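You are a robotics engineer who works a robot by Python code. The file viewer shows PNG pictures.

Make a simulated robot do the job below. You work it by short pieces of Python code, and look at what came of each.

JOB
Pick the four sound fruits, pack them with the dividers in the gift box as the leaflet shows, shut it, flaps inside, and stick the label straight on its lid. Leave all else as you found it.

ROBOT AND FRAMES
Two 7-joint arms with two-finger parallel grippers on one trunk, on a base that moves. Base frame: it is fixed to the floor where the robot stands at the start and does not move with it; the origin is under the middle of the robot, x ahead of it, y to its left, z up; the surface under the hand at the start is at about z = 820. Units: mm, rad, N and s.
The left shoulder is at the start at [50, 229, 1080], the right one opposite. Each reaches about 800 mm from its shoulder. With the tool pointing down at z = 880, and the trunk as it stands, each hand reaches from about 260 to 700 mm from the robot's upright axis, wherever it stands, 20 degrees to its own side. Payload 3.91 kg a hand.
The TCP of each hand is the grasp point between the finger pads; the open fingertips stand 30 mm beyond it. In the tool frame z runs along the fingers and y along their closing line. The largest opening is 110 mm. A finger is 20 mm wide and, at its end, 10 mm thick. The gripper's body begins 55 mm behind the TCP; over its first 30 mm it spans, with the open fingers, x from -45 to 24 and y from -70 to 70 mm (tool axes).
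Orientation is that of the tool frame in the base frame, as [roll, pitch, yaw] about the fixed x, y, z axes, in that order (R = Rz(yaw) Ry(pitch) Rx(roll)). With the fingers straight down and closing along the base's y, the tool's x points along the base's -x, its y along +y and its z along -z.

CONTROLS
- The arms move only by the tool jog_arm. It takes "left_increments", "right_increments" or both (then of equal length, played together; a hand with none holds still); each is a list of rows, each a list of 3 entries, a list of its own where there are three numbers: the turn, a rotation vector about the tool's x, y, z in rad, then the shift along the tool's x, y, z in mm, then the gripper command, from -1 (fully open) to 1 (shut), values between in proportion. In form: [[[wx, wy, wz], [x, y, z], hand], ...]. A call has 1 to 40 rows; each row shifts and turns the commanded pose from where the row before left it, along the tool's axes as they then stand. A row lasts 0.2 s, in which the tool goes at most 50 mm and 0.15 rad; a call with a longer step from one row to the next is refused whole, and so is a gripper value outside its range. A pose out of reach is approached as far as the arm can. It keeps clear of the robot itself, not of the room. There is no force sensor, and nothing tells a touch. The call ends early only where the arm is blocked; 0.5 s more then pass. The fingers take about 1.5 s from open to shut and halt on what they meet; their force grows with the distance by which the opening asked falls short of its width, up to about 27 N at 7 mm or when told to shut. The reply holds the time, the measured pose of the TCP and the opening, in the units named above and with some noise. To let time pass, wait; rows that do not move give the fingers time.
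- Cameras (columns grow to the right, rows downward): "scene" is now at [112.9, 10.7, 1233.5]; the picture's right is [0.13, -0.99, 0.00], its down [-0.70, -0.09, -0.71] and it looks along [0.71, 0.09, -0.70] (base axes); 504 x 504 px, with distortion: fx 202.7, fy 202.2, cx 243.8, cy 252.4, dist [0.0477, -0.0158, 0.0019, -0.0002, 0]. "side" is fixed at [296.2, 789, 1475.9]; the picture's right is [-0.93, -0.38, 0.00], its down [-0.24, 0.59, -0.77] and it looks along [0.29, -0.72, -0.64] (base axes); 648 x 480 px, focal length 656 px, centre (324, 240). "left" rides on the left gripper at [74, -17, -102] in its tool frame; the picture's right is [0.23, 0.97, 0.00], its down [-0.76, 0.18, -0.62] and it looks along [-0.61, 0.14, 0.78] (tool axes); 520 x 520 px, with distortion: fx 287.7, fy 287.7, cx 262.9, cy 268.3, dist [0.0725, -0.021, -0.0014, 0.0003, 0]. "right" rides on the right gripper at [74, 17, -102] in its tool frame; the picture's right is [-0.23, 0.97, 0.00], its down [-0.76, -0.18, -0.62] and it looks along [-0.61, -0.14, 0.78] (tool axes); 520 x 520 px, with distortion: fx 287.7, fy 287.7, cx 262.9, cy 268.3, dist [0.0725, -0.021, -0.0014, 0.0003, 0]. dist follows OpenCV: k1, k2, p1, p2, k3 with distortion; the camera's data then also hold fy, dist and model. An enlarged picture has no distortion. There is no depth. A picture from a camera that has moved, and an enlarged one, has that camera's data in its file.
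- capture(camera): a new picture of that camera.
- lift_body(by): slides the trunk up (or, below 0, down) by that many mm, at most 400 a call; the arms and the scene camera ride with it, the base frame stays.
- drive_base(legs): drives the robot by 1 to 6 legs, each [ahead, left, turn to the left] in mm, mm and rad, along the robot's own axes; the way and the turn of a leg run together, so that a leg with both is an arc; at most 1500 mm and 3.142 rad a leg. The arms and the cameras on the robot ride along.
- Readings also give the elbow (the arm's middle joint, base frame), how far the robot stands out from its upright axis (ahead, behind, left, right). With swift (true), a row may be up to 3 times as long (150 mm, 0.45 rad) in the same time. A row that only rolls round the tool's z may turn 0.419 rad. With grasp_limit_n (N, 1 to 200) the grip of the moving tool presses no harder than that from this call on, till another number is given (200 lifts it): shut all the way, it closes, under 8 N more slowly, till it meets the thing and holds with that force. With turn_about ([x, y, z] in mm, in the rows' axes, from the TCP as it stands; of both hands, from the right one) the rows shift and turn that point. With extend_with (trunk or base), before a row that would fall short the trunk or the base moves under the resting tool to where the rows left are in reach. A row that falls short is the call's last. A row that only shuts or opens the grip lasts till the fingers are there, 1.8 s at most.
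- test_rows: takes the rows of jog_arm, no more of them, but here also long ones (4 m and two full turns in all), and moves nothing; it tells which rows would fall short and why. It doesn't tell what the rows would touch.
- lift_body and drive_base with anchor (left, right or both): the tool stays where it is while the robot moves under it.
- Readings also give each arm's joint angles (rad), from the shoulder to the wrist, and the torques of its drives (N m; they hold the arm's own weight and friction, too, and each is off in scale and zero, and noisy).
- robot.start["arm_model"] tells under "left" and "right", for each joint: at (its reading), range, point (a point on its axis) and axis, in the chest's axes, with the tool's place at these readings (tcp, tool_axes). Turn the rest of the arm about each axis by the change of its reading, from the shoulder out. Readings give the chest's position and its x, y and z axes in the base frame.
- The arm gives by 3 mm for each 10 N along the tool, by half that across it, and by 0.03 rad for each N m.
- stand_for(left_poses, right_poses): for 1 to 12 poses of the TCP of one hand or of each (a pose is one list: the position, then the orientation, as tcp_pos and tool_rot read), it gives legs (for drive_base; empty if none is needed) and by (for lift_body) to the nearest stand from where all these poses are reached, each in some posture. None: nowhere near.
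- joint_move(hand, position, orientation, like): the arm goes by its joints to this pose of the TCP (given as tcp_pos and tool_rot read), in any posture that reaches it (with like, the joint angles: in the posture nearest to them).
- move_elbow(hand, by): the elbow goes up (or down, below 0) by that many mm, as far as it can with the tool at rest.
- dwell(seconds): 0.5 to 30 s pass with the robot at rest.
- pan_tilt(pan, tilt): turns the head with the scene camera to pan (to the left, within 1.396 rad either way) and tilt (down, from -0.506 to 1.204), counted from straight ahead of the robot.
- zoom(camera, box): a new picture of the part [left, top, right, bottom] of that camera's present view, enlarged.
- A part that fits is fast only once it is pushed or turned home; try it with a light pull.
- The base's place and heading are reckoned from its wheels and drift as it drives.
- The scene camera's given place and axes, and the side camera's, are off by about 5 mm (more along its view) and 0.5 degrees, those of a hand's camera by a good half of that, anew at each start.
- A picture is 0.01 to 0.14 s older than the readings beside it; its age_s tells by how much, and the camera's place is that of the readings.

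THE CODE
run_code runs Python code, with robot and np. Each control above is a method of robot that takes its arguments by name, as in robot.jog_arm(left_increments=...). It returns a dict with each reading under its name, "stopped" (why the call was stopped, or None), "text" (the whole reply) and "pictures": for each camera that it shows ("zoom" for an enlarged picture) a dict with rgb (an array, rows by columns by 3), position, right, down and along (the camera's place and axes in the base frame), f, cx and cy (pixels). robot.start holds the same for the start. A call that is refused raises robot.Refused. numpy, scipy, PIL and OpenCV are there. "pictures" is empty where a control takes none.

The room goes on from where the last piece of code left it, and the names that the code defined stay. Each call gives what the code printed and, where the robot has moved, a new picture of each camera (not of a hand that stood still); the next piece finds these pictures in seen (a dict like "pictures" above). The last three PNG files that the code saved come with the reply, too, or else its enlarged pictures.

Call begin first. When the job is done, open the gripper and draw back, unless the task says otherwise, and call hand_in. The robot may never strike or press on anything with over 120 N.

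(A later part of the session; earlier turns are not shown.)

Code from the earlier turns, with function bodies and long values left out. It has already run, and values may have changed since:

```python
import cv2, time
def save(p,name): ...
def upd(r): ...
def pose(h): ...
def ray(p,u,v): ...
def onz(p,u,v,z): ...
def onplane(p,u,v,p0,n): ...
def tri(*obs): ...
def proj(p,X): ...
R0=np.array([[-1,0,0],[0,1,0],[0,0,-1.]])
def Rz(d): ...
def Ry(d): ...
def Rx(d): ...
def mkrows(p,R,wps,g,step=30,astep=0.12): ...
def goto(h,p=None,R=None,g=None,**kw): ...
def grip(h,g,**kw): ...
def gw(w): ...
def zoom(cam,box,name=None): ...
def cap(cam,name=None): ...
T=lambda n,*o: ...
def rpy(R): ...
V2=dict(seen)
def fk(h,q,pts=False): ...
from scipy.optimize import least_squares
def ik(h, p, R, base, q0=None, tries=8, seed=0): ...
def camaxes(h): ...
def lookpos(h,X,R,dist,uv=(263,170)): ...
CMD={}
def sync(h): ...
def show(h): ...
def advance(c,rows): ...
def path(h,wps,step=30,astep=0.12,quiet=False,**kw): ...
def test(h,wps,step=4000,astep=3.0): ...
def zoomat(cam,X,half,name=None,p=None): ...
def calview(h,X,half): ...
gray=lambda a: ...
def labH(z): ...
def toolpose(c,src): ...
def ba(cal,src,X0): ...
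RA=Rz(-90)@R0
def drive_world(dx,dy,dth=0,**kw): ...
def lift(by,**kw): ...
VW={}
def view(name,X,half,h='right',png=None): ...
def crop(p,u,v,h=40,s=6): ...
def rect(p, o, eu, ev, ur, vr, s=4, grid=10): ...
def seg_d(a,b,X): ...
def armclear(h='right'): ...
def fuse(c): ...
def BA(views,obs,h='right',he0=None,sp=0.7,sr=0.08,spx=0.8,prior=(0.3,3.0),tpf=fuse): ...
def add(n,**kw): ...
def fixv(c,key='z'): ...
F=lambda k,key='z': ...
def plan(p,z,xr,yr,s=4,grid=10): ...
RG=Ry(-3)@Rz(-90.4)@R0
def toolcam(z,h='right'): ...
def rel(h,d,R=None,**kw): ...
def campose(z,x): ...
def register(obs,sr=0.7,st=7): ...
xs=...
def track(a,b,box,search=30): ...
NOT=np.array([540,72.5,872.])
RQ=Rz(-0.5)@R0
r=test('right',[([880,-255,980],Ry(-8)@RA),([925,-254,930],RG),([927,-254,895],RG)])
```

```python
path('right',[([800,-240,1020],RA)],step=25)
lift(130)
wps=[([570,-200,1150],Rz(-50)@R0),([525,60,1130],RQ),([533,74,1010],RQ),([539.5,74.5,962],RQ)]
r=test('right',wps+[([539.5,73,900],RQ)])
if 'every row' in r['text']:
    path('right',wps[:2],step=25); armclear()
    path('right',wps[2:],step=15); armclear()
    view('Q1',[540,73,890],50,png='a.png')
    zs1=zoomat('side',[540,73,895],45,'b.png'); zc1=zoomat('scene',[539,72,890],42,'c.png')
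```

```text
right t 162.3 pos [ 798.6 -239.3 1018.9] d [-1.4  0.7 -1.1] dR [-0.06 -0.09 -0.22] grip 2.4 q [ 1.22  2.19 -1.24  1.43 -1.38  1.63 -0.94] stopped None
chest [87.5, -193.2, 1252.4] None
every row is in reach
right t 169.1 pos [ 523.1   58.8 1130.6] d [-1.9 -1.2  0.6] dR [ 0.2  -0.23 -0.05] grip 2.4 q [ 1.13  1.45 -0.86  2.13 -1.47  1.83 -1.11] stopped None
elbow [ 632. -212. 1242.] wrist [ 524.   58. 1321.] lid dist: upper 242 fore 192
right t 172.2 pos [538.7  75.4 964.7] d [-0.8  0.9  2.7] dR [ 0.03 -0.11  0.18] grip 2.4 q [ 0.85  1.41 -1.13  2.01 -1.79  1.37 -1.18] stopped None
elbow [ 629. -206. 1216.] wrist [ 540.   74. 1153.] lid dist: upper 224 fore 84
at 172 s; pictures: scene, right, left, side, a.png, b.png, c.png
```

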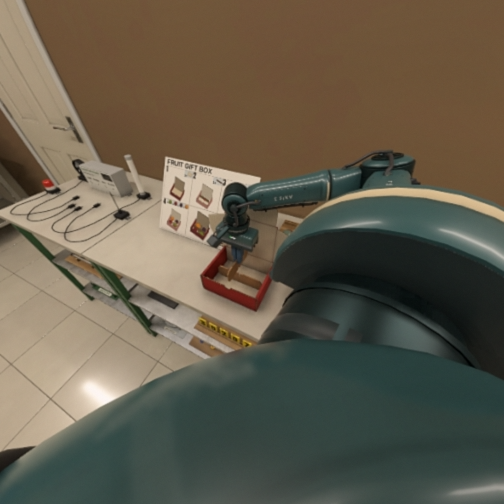

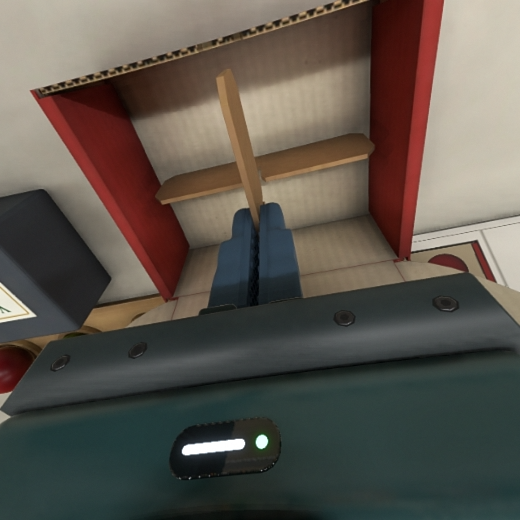

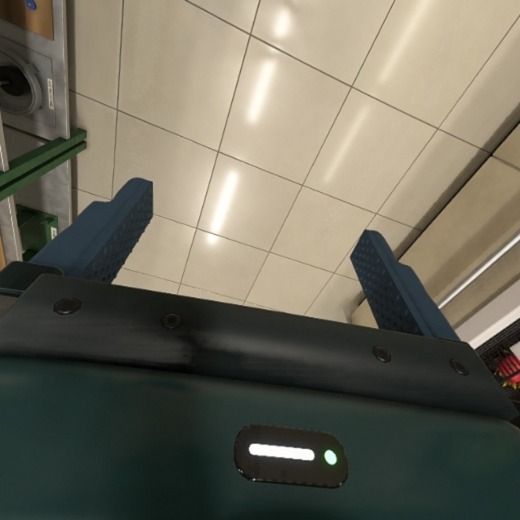

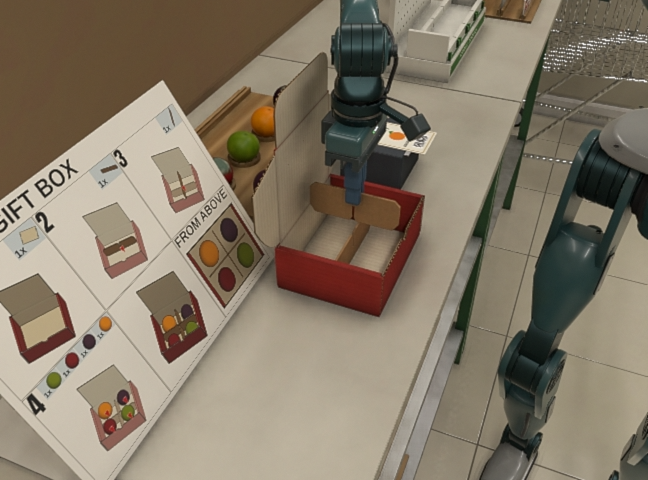

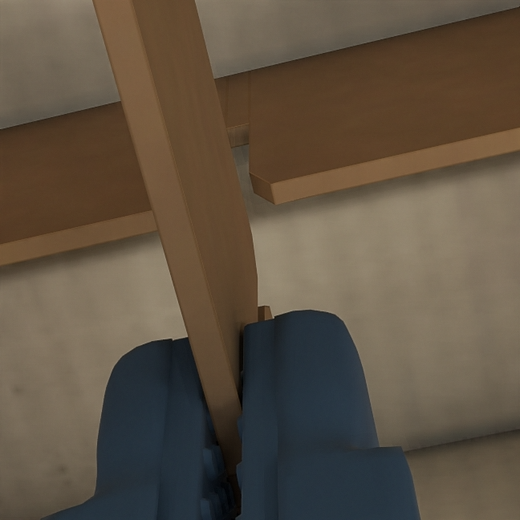

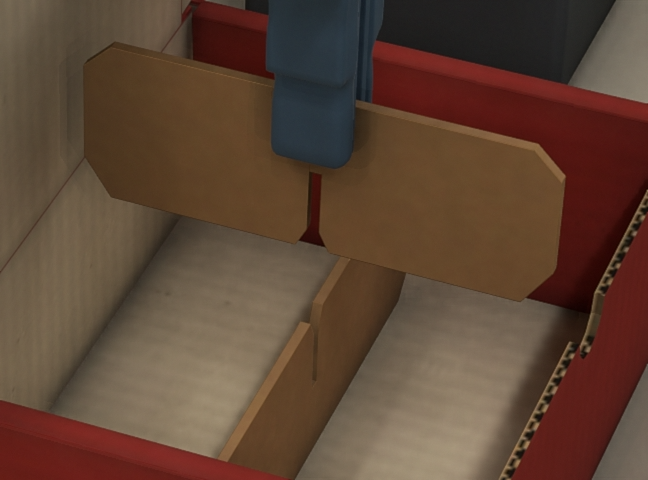

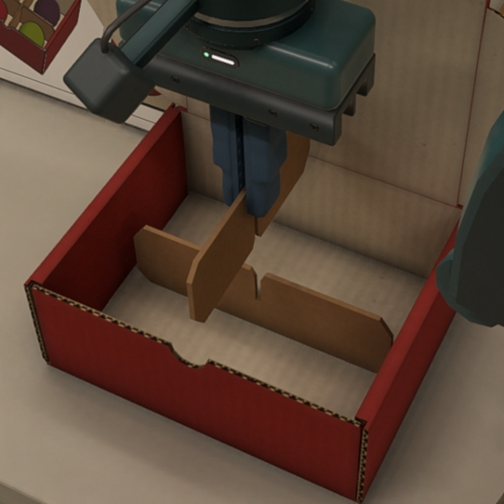

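```python
def toolplan(z,zt,yr,xr,s=16,grid=5): return rect(toolcam(z),[0,0,zt],[0,1,0],[1,0,0],yr,xr,s,grid)
zt=fuse(VW['Q1'])[0][2]-873; print(zt)
save(np.hstack([toolplan(VW['Q1']['z'],zt,(-15,15),(-12,18)),toolplan(VW['Q1']['z'],15,(-15,15),(10,40))]),'a.png')
save(rect(campose(zs1,xs),[0,75.5,0],[-1,0,0],[0,0,1],(-612,-468),(840,960),6.5),'b.png')
tz=toolcam(VW['Q1']['z']); print('notch corner',onz(tz,272,184,zt),onz(tz,274,204,zt))
zq=campose(zs1,xs)
print('slot mouth',onplane(zq,297,242,[0,76.5,0],[0,1,0]),onplane(zq,327,250,[0,76.5,0],[0,1,0]),'notch',onz(zq,301,322,873),onz(zq,311,324,873))
print('B bottom',onplane(zq,112,197,[0,76.5,0],[0,1,0]),onplane(zq,523,301,[0,76.5,0],[0,1,0]))
```

```text
90.65035974086982
notch corner [ 0.818  3.232 90.65 ] [-1.958  2.892 90.65 ]
slot mouth [544.05   76.5   896.648] [535.387  76.5   896.475] notch [540.592  80.701 873.   ] [537.755  80.469 873.   ]
B bottom [598.475  76.5   896.242] [479.899  76.5   895.788]
at 172 s; pictures: a.png, b.png
```

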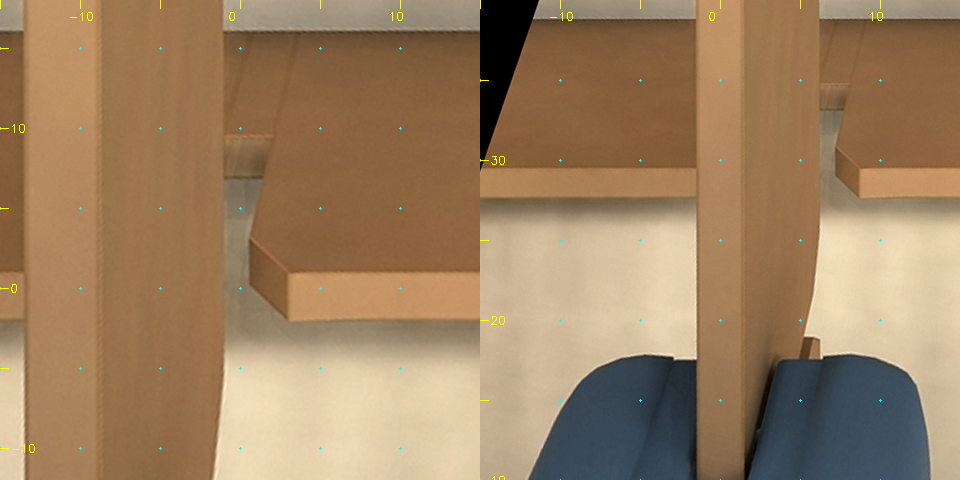

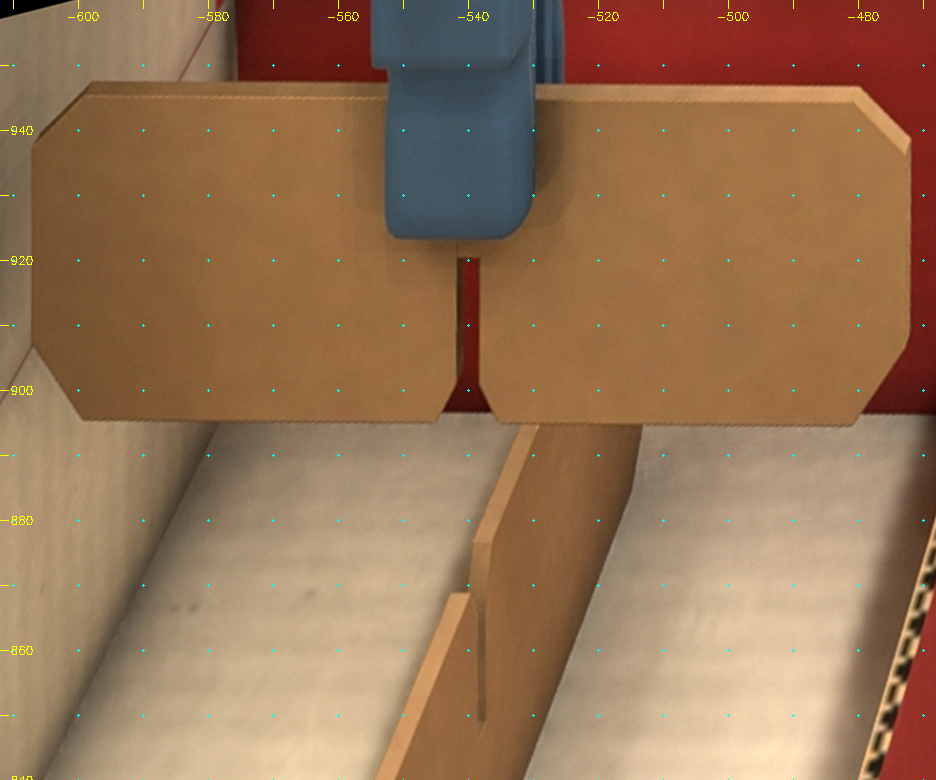

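```python
rel('right',[0.4,-1.7,-10],step=5,quiet=True)
rel('right',[0,0,-13],step=4)
view('Q2',[540,73,875],45,png='a.png')
zs1=zoomat('side',[540,73,872],40,'b.png')
zt=fuse(VW['Q2'])[0][2]-873; print(zt)
save(np.hstack([toolplan(VW['Q2']['z'],zt,(-15,15),(-12,18)),crop(zoomat('scene',[540,73,872],42),252,252,60,4)]),'c.png')
```

```text
right t 174.3 pos [539.9  73.4 940.7] d [-0.   0.6  1.7] dR [ 0.03 -0.11  0.18] grip 2.4 q [ 0.81  1.4  -1.15  1.99 -1.83  1.32 -1.18] stopped None
67.90998964847722
at 174 s; pictures: scene, right, side, a.png, b.png, c.png
```

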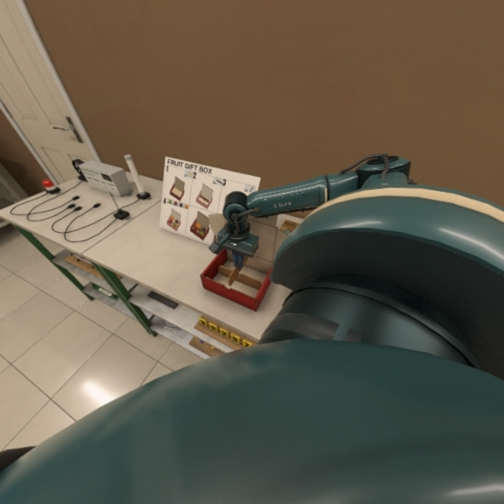

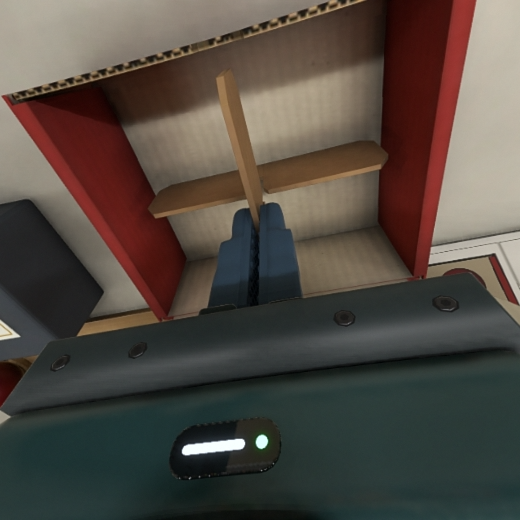

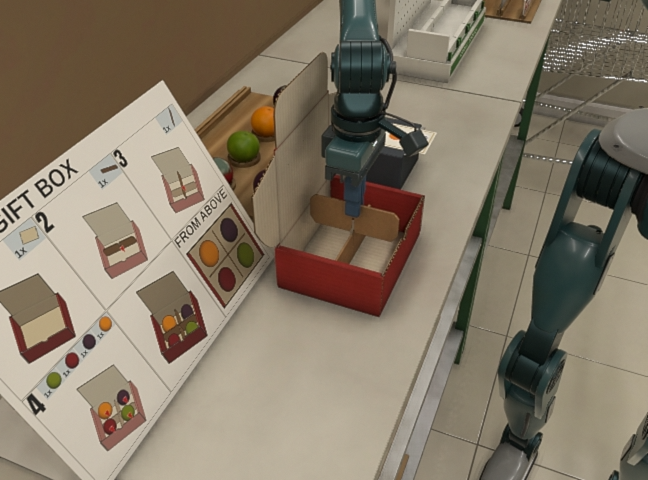

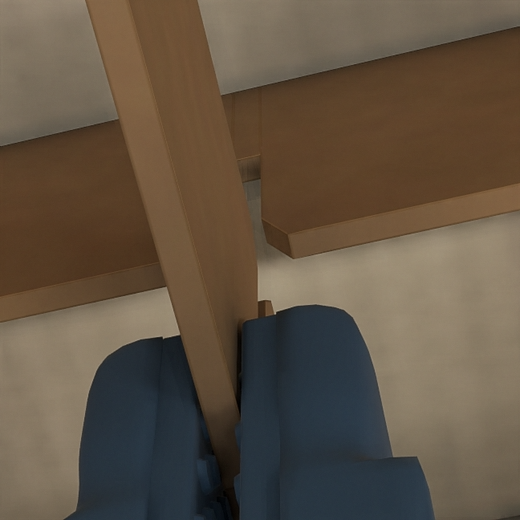

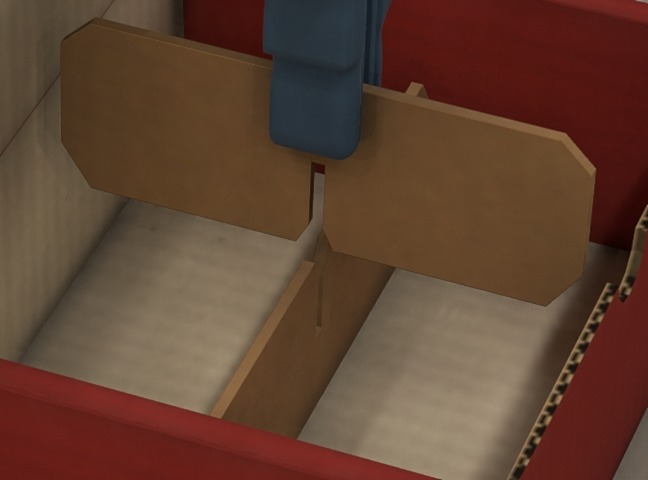

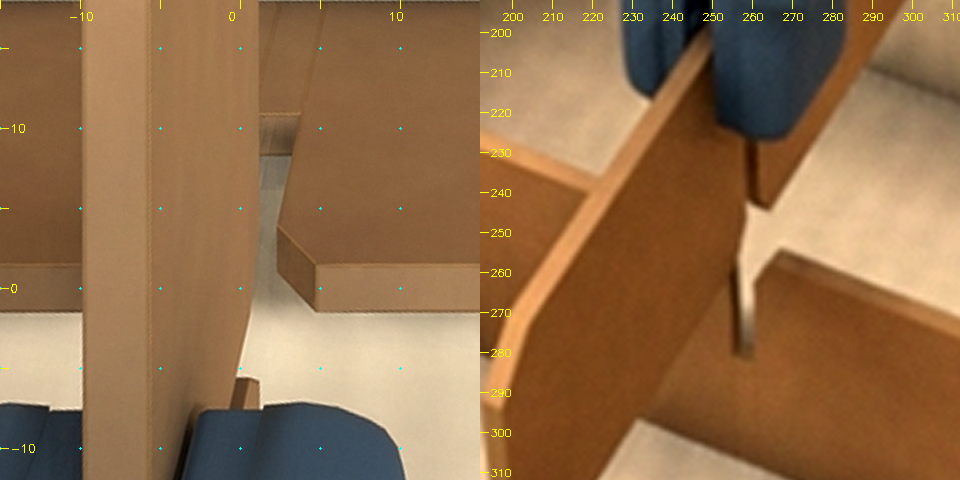

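```python
rel('right',[0,0,-22],step=3)
view('Q3',[540,73,868],45,png='a.png'); zs1=zoomat('side',[540,73,860],40,'b.png'); armclear()
```

```text
right t 176.2 pos [537.9  73.1 918.7] d [-2.   0.3  1.7] dR [ 0.03 -0.11  0.18] grip 2.4 q [ 0.77  1.37 -1.18  1.96 -1.87  1.27 -1.18] stopped None
elbow [ 627. -199. 1202.] wrist [ 538.   72. 1108.] lid dist: upper 211 fore 60
at 176 s; pictures: scene, right, side, a.png, b.png
```

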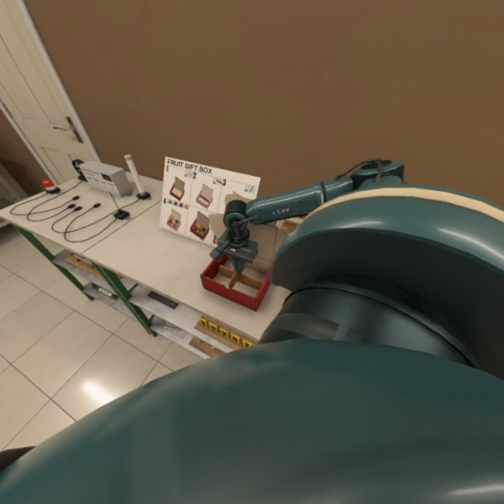

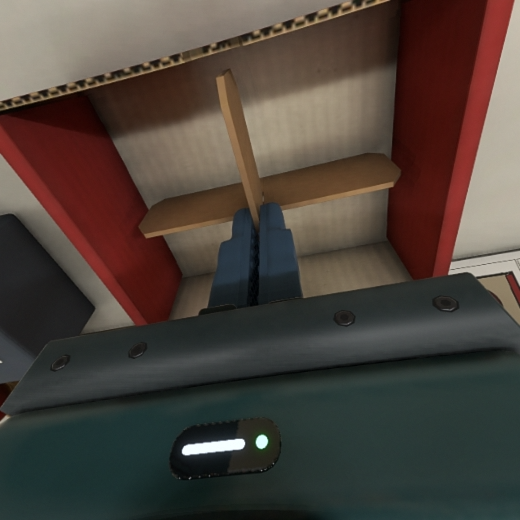

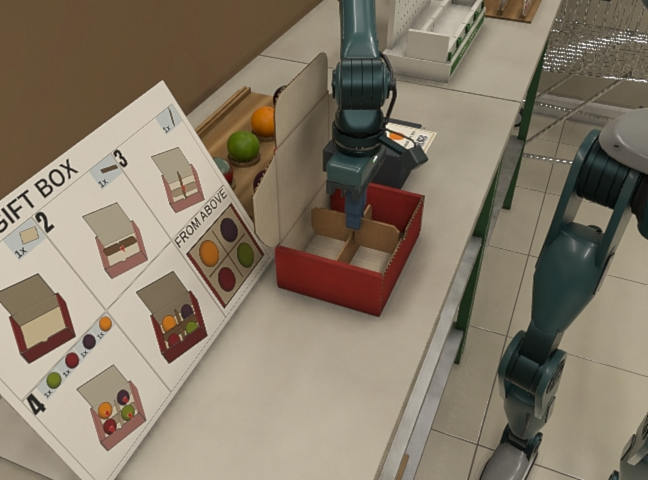

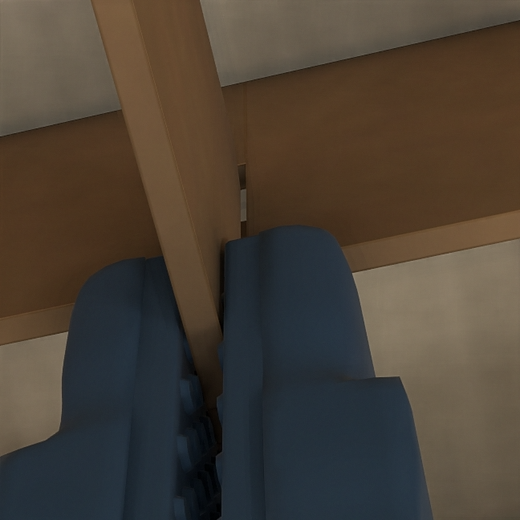

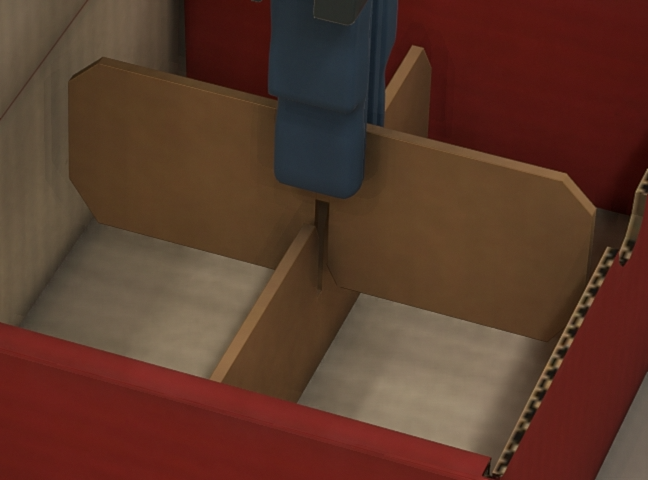

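```python
for i in range(4):
    r=rel('right',[0.15,0,-3.5],step=2,quiet=True); print(CMD['right'][0],r['right_tcp_pos'],r['right_joint torques'][:4])
view('Q4',[540,73,868],45,png='a.png'); zs1=zoomat('side',[540,73,860],40,'b.png')
```

```text
[540.05  72.8  913.5 ] [538.1, 74.1, 914.5] [6.49, 6.23, 5.72, 1.55]
[540.2  72.8 910. ] [538.4, 73.5, 911.2] [6.44, 5.96, 5.8, 1.79]
[540.35  72.8  906.5 ] [539.8, 72.2, 909.4] [6.57, 6.0, 5.86, 1.87]
[540.5  72.8 903. ] [539.2, 72.5, 905.6] [6.57, 6.02, 5.71, 1.83]
at 179 s; pictures: scene, right, side, a.png, b.png
```

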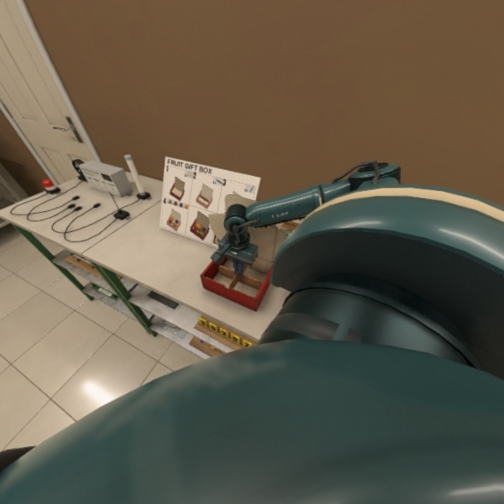

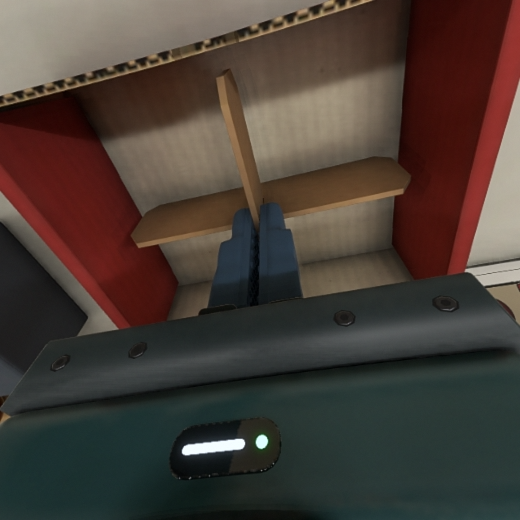

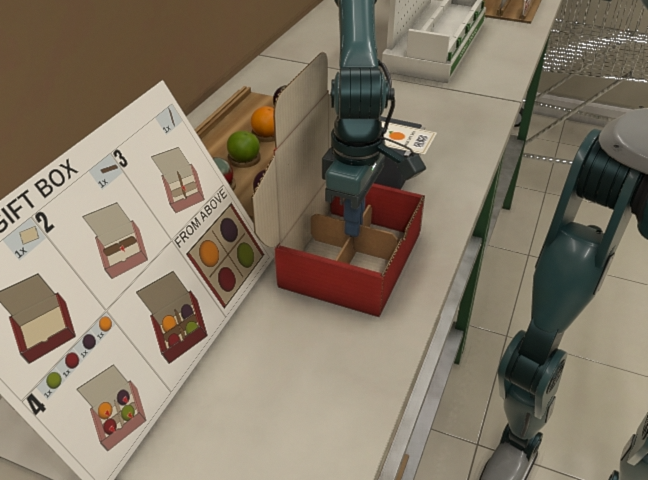

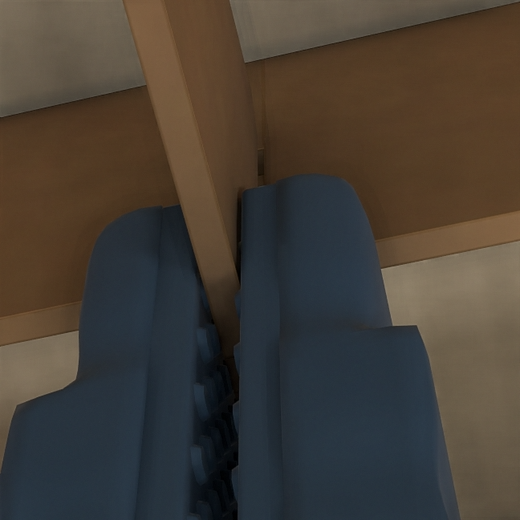

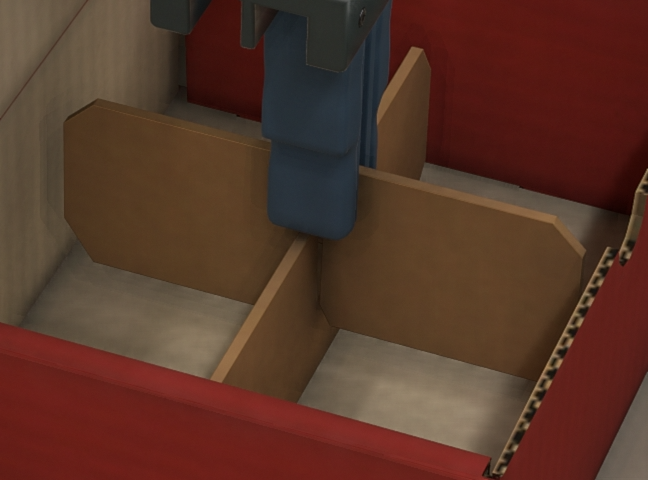

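```python
grip('right',gw(14)); upd(robot.dwell(seconds=0.7))
zoomat('side',[540,73,860],40,'a.png')
rel('right',[0,0,26],step=8)
zoomat('side',[540,73,860],40,'b.png'); view('Q5',[540,73,868],130,png='c.png');
```

```text
right t 180.0 pos [539.2  72.5 905.4] d [-1.3 -0.3  2.4] dR [ 0.03 -0.11  0.18] grip 14.4 q [ 0.75  1.35 -1.19  1.93 -1.89  1.24 -1.18] stopped None
right t 181.9 pos [539.1  73.5 932.5] d [-1.4  0.7  3.5] dR [ 0.03 -0.11  0.18] grip 14.4 q [ 0.79  1.38 -1.15  1.97 -1.84  1.3  -1.18] stopped None
at 182 s; pictures: scene, right, side, a.png, b.png, c.png
```

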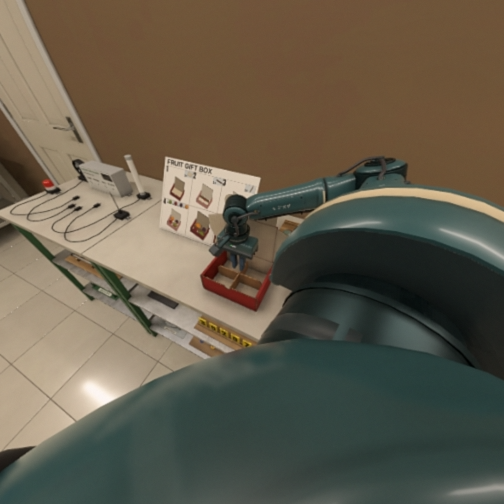

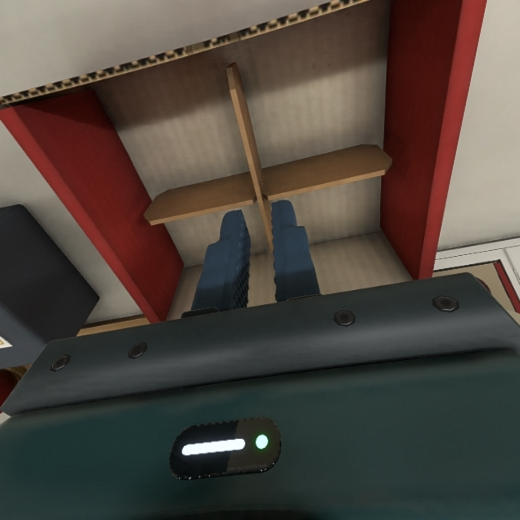

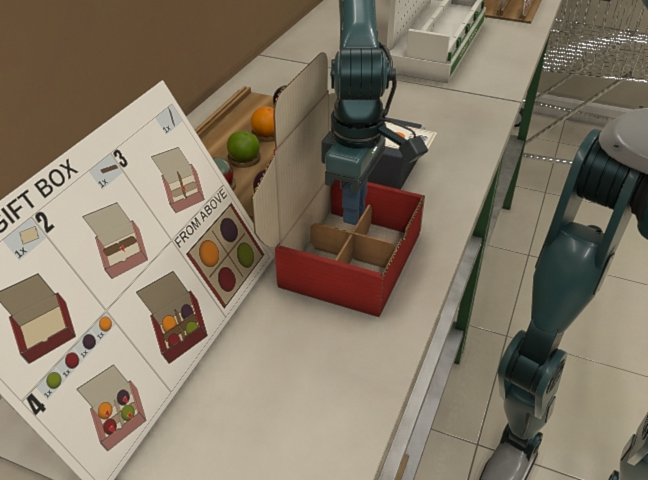

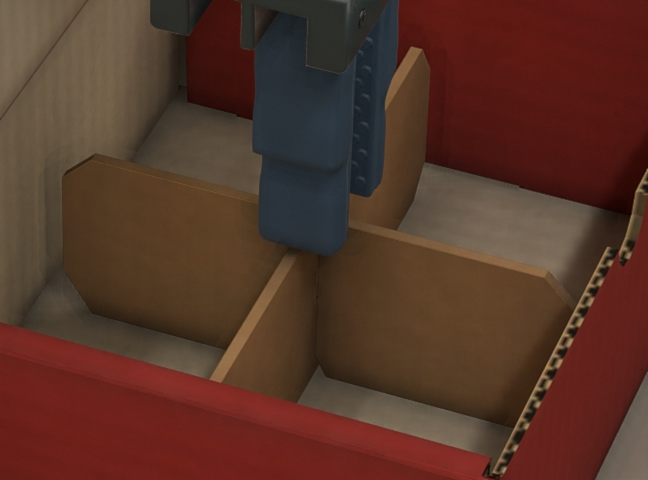

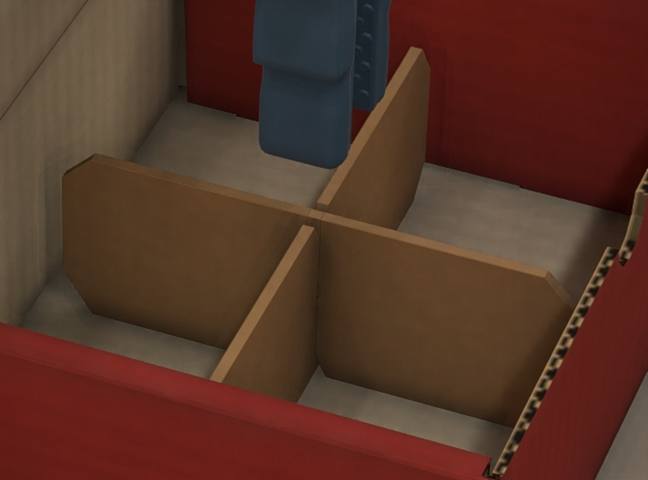

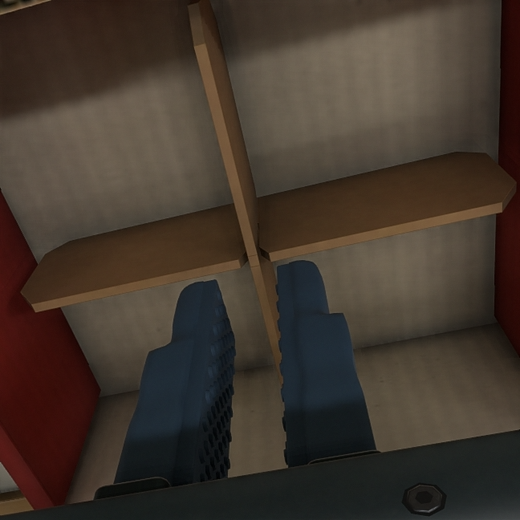

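```python
grip('right',1,grasp_limit_n=10)
rel('right',[0,0,-24],step=8)
for i in range(3):
    r=rel('right',[0,0,-2.3],quiet=True); print(CMD['right'][0],r['right_tcp_pos'],r['right_joint torques'][:4])
rel('right',[0,0,40],step=10)
zoomat('side',[540,73,860],40,'a.png')
path('right',[([525,60,1130],RQ,gw(90)),([580,-200,1150],Rz(-10)@R0),([730,-200,1080],R0)],step=35); armclear()
view('F1',[765,-150,852],200,png='b.png')
```

```text
right t 182.9 pos [539.   73.8 932. ] d [-1.5  1.   3. ] dR [ 0.03 -0.11  0.18] grip 0.4 q [ 0.79  1.38 -1.15  1.97 -1.84  1.3  -1.18] stopped None
right t 183.9 pos [539.   73.4 907.1] d [-1.5  0.6  2.1] dR [ 0.03 -0.11  0.18] grip 0.4 q [ 0.75  1.35 -1.18  1.94 -1.88  1.25 -1.18] stopped None
[540.5  72.8 902.7] [540.1, 72.9, 905.3] [6.49, 6.12, 5.74, 1.71]
[540.5  72.8 900.4] [540.3, 72.5, 902.8] [6.4, 5.97, 5.56, 1.6]
[540.5  72.8 898.1] [540.2, 72.7, 902.8] [4.59, 5.15, 4.22, 1.19]
right t 186.6 pos [538.8  72.6 939. ] d [-1.7 -0.2  0.9] dR [ 0.03 -0.11  0.18] grip 0.4 q [ 0.79  1.39 -1.13  1.99 -1.83  1.32 -1.18] stopped None
right t 191.0 pos [ 730.3 -198.3 1083.3] d [0.3 1.7 3.3] dR [-0.15 -0.23 -0.03] grip 89.6 q [ 1.4   2.26 -1.45  1.8  -1.47  1.54 -2.24] stopped None
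elbow [ 527. -422. 1281.] wrist [ 728. -200. 1272.] lid dist: upper 374 fore 275
at 191 s; pictures: scene, right, side, a.png, b.png
```

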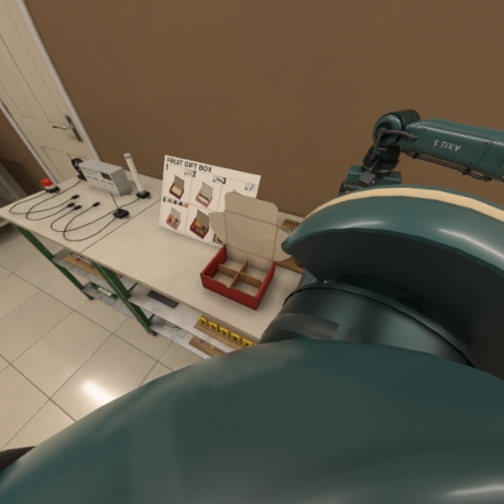

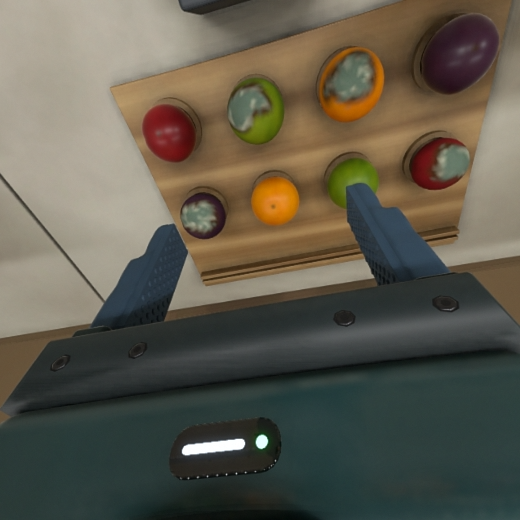

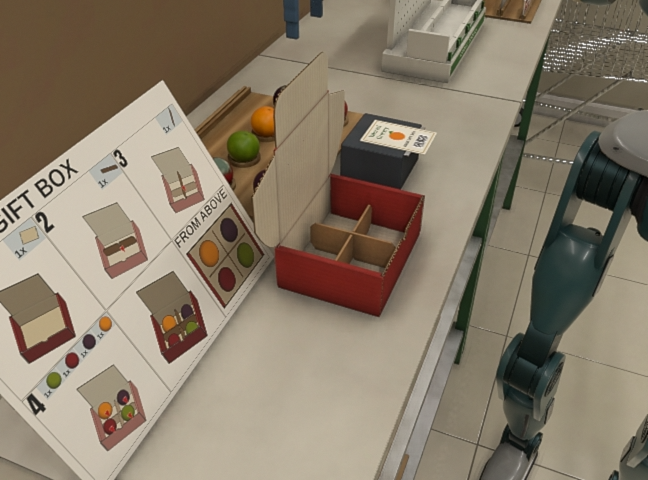

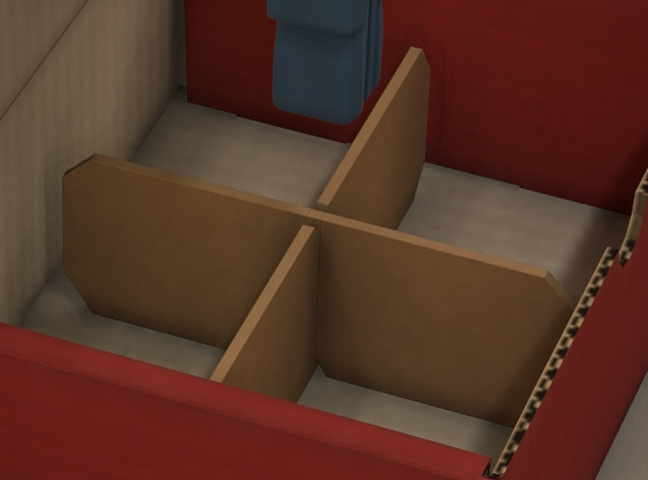

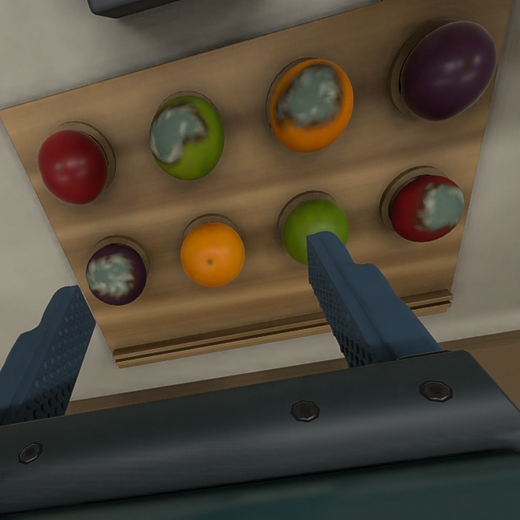

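```python
def facing(p,X,half=40,s=3):
    d=np.array(X,float)-p['position']; d/=np.linalg.norm(d); eu=np.cross(d,[1,0,0.]); eu/=np.linalg.norm(eu); ev=np.cross(eu,d)
    return rect(p,X,eu,ev,(-half,half),(-half,half),s,10),eu,ev
def edgefit(p,X,r):
    d=np.array(X,float)-p['position']; D=np.linalg.norm(d); d/=D; eu=np.cross(d,[1,0,0.]); eu/=np.linalg.norm(eu); ev=np.cross(eu,d)
    lab=cv2.cvtColor(cv2.GaussianBlur(p['rgb'],(0,0),0.6),cv2.COLOR_RGB2LAB).astype(np.float32); pts=[]
    rr=np.arange(r-7,r+7,0.25)
    for a in np.arange(0,2*np.pi,0.1):
        Ps=[X+q*(np.cos(a)*eu+np.sin(a)*ev) for q in rr]; uv=np.float32([proj(p,P_) for P_ in Ps])
        if uv.min()<1 or uv.max()>518: continue
        c=cv2.remap(lab,uv[None,:,0],uv[None,:,1],cv2.INTER_LINEAR)[0]*[0.3,1,1]
        g=np.linalg.norm(c[4:]-c[:-4],axis=1); k=g.argmax()
        if g[k]>4: v=Ps[k+2]-p['position']; pts.append(v/np.linalg.norm(v))
    return np.array(pts)
def spherefit(pics,X,r=28):
    x=np.r_[X,r]
    for it in range(3):
        E=[(p['position'],edgefit(p,x[:3],x[3])) for p in pics]
        f=lambda x: np.concatenate([np.linalg.norm(np.cross(x[:3]-o,e),axis=1)-x[3] for o,e in E if len(e)])
        s=least_squares(f,x,loss='cauchy',f_scale=0.5); x=s.x
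    return x,np.median(np.abs(s.fun)),len(s.fun)
path('right',[([770,-90,1080],R0)]); view('F2',[765,-60,852],150)
path('right',[([760,-260,1060],Rz(-60)@R0)]); view('F3',[765,-250,852],150)
FR={}
for n,X,ks in [('green',[816,-104,852],['F2','AB','A6','A3']),('orange',[816,-199,852],['F1','AB','B3','F3']),('red',[717,-294,852],['F1','B5','F3']),('plum',[713,-12,853],['F1','F2'])]:
    x,res,n_=spherefit([F(k,'full') for k in ks],np.array(X,float)); FR[n]=x; print(n,x,res,n_)
save(np.vstack([np.hstack([facing(F(k,'full'),FR[n][:3])[0] for n in FR]) for k in ('F1','F2','F3')]),'a.png')
```

```text
right t 192.3 pos [ 768.1  -90.4 1082.1] d [-1.9 -0.4  2.1] dR [-0.26 -0.23 -0.09] grip 89.6 q [ 1.33  1.9  -1.34  1.56 -1.5   1.58 -2.11] stopped None
right t 194.5 pos [ 757.8 -260.7 1062.6] d [-2.2 -0.7  2.6] dR [ 0.26 -0.22 -0.19] grip 89.6 q [ 1.34  2.32 -1.55  1.66 -1.43  1.4  -1.41] stopped None
green [ 814.718 -108.342  852.047   29.117] 0.417333845392708 229
orange [ 813.985 -201.84   855.175   29.505] 0.4222675573915815 231
red [ 713.965 -297.093  853.614   26.983] 0.571964158540684 183
plum [713.788 -15.587 861.842  27.238] 0.3152119882572162 106
at 195 s; pictures: scene, right, side, a.png
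```

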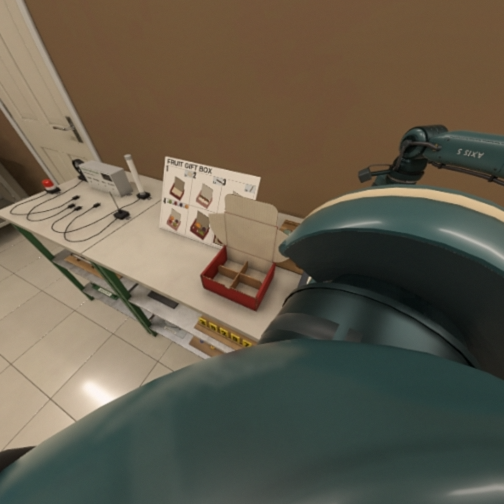

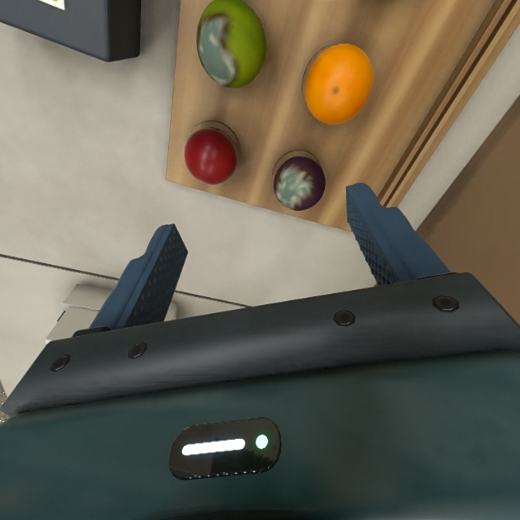

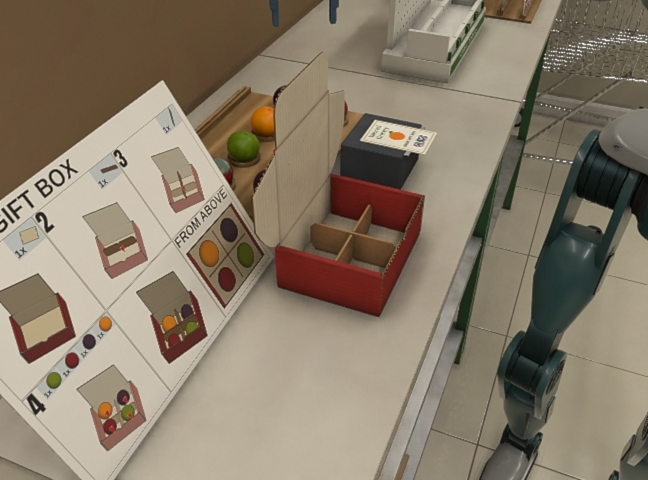

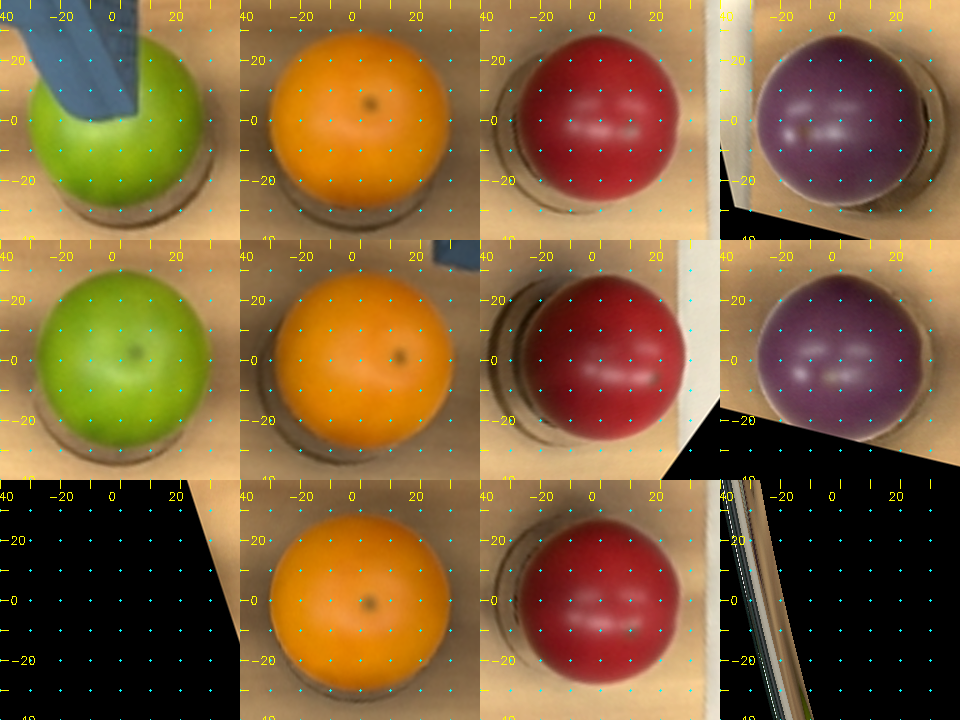

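```python
save(rect(toolcam(VW['A3']['full']),[10,0,0],[0,1,0],[0,0,-1],(-45,45),(-40,60),8),'a.png')
```

```text
at 195 s; pictures: a.png
```

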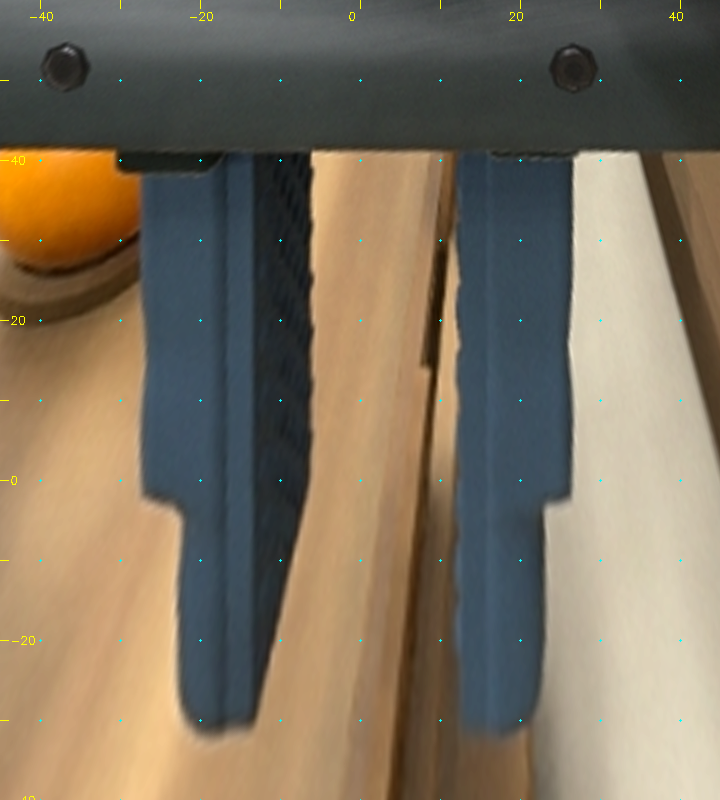

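```python
def boxpts(x,y,z,s=5):
    ax=[np.linspace(a,b,max(2,int(np.ceil(abs(b-a)/s))+1)) for a,b in (x,y,z)]
    g=np.stack(np.meshgrid(*ax,indexing='ij'),-1).reshape(-1,3)
    on=np.zeros(len(g),bool)
    for i,(a,b) in enumerate((x,y,z)): on|=np.isclose(g[:,i],a)|np.isclose(g[:,i],b)
    return g[on]
def handpts(w,h='right'):
    a=w/2; P_=[]
    for s in (1,-1):
        P_+=[boxpts((-10,10),(s*a,s*(a+10.5)),(2,30),3.5),boxpts((-10,10),(s*a,s*(a+14.5)),(-55,2),3.5)]
    P_+=[boxpts((-24,24),(-63,63),(-100,-55),8),boxpts((-46,-24),(-22,22),(-100,-60),8)]
    t=np.linspace(0,2*np.pi,24,endpoint=False)
    P_+=[np.array([[45*np.cos(q),45*np.sin(q),z] for q in t for z in np.arange(-235,-99,15)])]
    cy=17 if h=='right' else -17
    P_+=[boxpts((55,98),(cy-20,cy+20),(-135,-88),10)]
    return np.vstack(P_)
def sdbox(P_,lo,hi):
    q=np.maximum(np.array(lo)-P_,P_-np.array(hi)); return np.linalg.norm(np.maximum(q,0),axis=1)+np.minimum(q.max(1),0)
OBST=[((461,-28,820),(464.5,173,893)),((614.5,-28,820),(618,173,893)),((614.5,-80,893),(660,230,1105)),((461,-28,820),(618,-19.5,893)),((461,164.5,820),(618,173,893)),((538.9,-10,820),(541.9,156,873)),((473,71.5,820),(608,74.5,873))]
from scipy.optimize import minimize
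ZG=21
def Rof(x): return Ry(x[3])@Rx(x[4])@Rz(x[2])@R0
def clear(x,r,detail=False):
    R=Rof(x); c=np.array([x[0],x[1],823+r]); p=c-R[:,2]*ZG; W=HP@R.T+p
    d=[sdbox(W,*o).min() for o in OBST]+[min(sdbox(c[None],*o)[0] for o in OBST)-r]
    return np.round(d,1) if detail else min(d)
PL={}
for n,c0,yaw in [('green',(503,27),-35),('red',(503,118),-35),('plum',(580,27),-25),('orange',(580,118),-25)]:
    r=FR[n][3]; HP=handpts(2*r+4); best=None
    for sg in (1,-1):
        x0=np.array([*c0,yaw*sg,0 if c0[0]<540 else -16,0.])
        s=minimize(lambda x:-clear(x,r)+0.02*abs(x[4])+0.01*abs(x[3]),x0,method='Nelder-Mead',options=dict(maxiter=350,initial_simplex=x0+np.vstack([np.zeros(5),np.diag([2,2,5,3,3.])])))
        print(n,s.x.round(1),clear(s.x,r,True)); PL[n,sg]=s.x
print('leaflet corner',onz(V2['side'],269,262,820),tri((V2['side'],163,80),(V2['scene'],210,180)))
```

```text
green [501.7  25.6 -35.5  -0.   -1.2] [ 2.6 66.3 56.7  2.6 79.6  2.6  2.6  8.1]
green [502.1  25.9  35.4  -0.8   0. ] [ 2.5 67.6 57.4  2.5 81.2  2.5  2.6  7.7]
red [501.7 119.7 -35.5   0.    0.6] [ 3.8 65.8 56.7 80.   3.8  3.8  3.8 10.2]
red [501.7 119.9  35.5  -0.    1.1] [ 3.8 65.2 56.6 79.4  3.8  3.8  3.8 10.2]
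plum [581.4  26.7 -29.6 -14.6   1.3] [42.1  3.6  2.2  2.2 76.4  2.2  2.3  5.9]
plum [582.3  25.9  29.7 -15.6  -0.3] [35.4  2.5  2.5  2.5 76.7  2.5  2.5  5. ]
orange [578.4 117.2 -23.5  -9.4   0.1] [52.5  9.1 -0.8 77.1  1.1  5.1 -0.8  6.6]
orange [582.  117.7  29.8 -16.2  -0.3] [36.4  1.7  3.8 79.4  1.7  1.7  1.7  3. ]
leaflet corner [654.708 130.657 820.   ] (array([ 800.447,  119.883, 1084.108]), array([1.437, 1.437]))
at 195 s; pictures: none, as the robot has not moved
```

```python
CMD['right']=(CMD['right'][0]+[-1.3,0.3,2.4],CMD['right'][1])
def hover_pick(n,yaw):
    R=Rz(yaw)@R0; c=FR[n][:3]; p=c+[0,0,ZG]
    r=test('right',[(p+[0,0,130],R),(p,R)]) if False else None
    path('right',[(p+[0,0,130],R,gw(82))],step=35,quiet=True)
    path('right',[(p+[0,0,55],R)],step=20); armclear(); view(n+'H',c,110)
    x,res,k=spherefit([F(n+'H','full')]+[F(k,'full') for k in FK[n]],c,FR[n][3]); print('refit',x,res); return x
FK={'green':['F2','AB','A6','A3'],'orange':['F1','AB','B3','F3'],'red':['F1','B5','F3'],'plum':['F1','F2']}
x=hover_pick('green',-35)
path('right',[(x[:3]+[0,0,ZG],None)],step=12)
view('greenG',x[:3],130,png='a.png'); zoomat('side',x[:3]+[0,0,15],45,'b.png');
```

```text
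right t 197.1 pos [ 816.4 -109.6  929.1] d [ 1.7 -1.3  1.1] dR [ 0.07 -0.05  0.19] grip 82.1 q [ 1.23  1.73 -1.77  1.25 -1.33  1.09 -1.72] stopped None
elbow [ 615. -291. 1254.] wrist [ 815. -112. 1119.] lid dist: upper 304 fore 212
refit [ 814.909 -108.318  852.353   29.071] 0.30517083220651386
right t 198.7 pos [ 814.2 -107.6  873.6] d [-0.7  0.7  0.2] dR [ 0.07 -0.05  0.19] grip 82.1 q [ 1.15  1.62 -1.89  1.15 -1.19  0.92 -1.78] stopped None
at 199 s; pictures: scene, right, side, a.png, b.png
```

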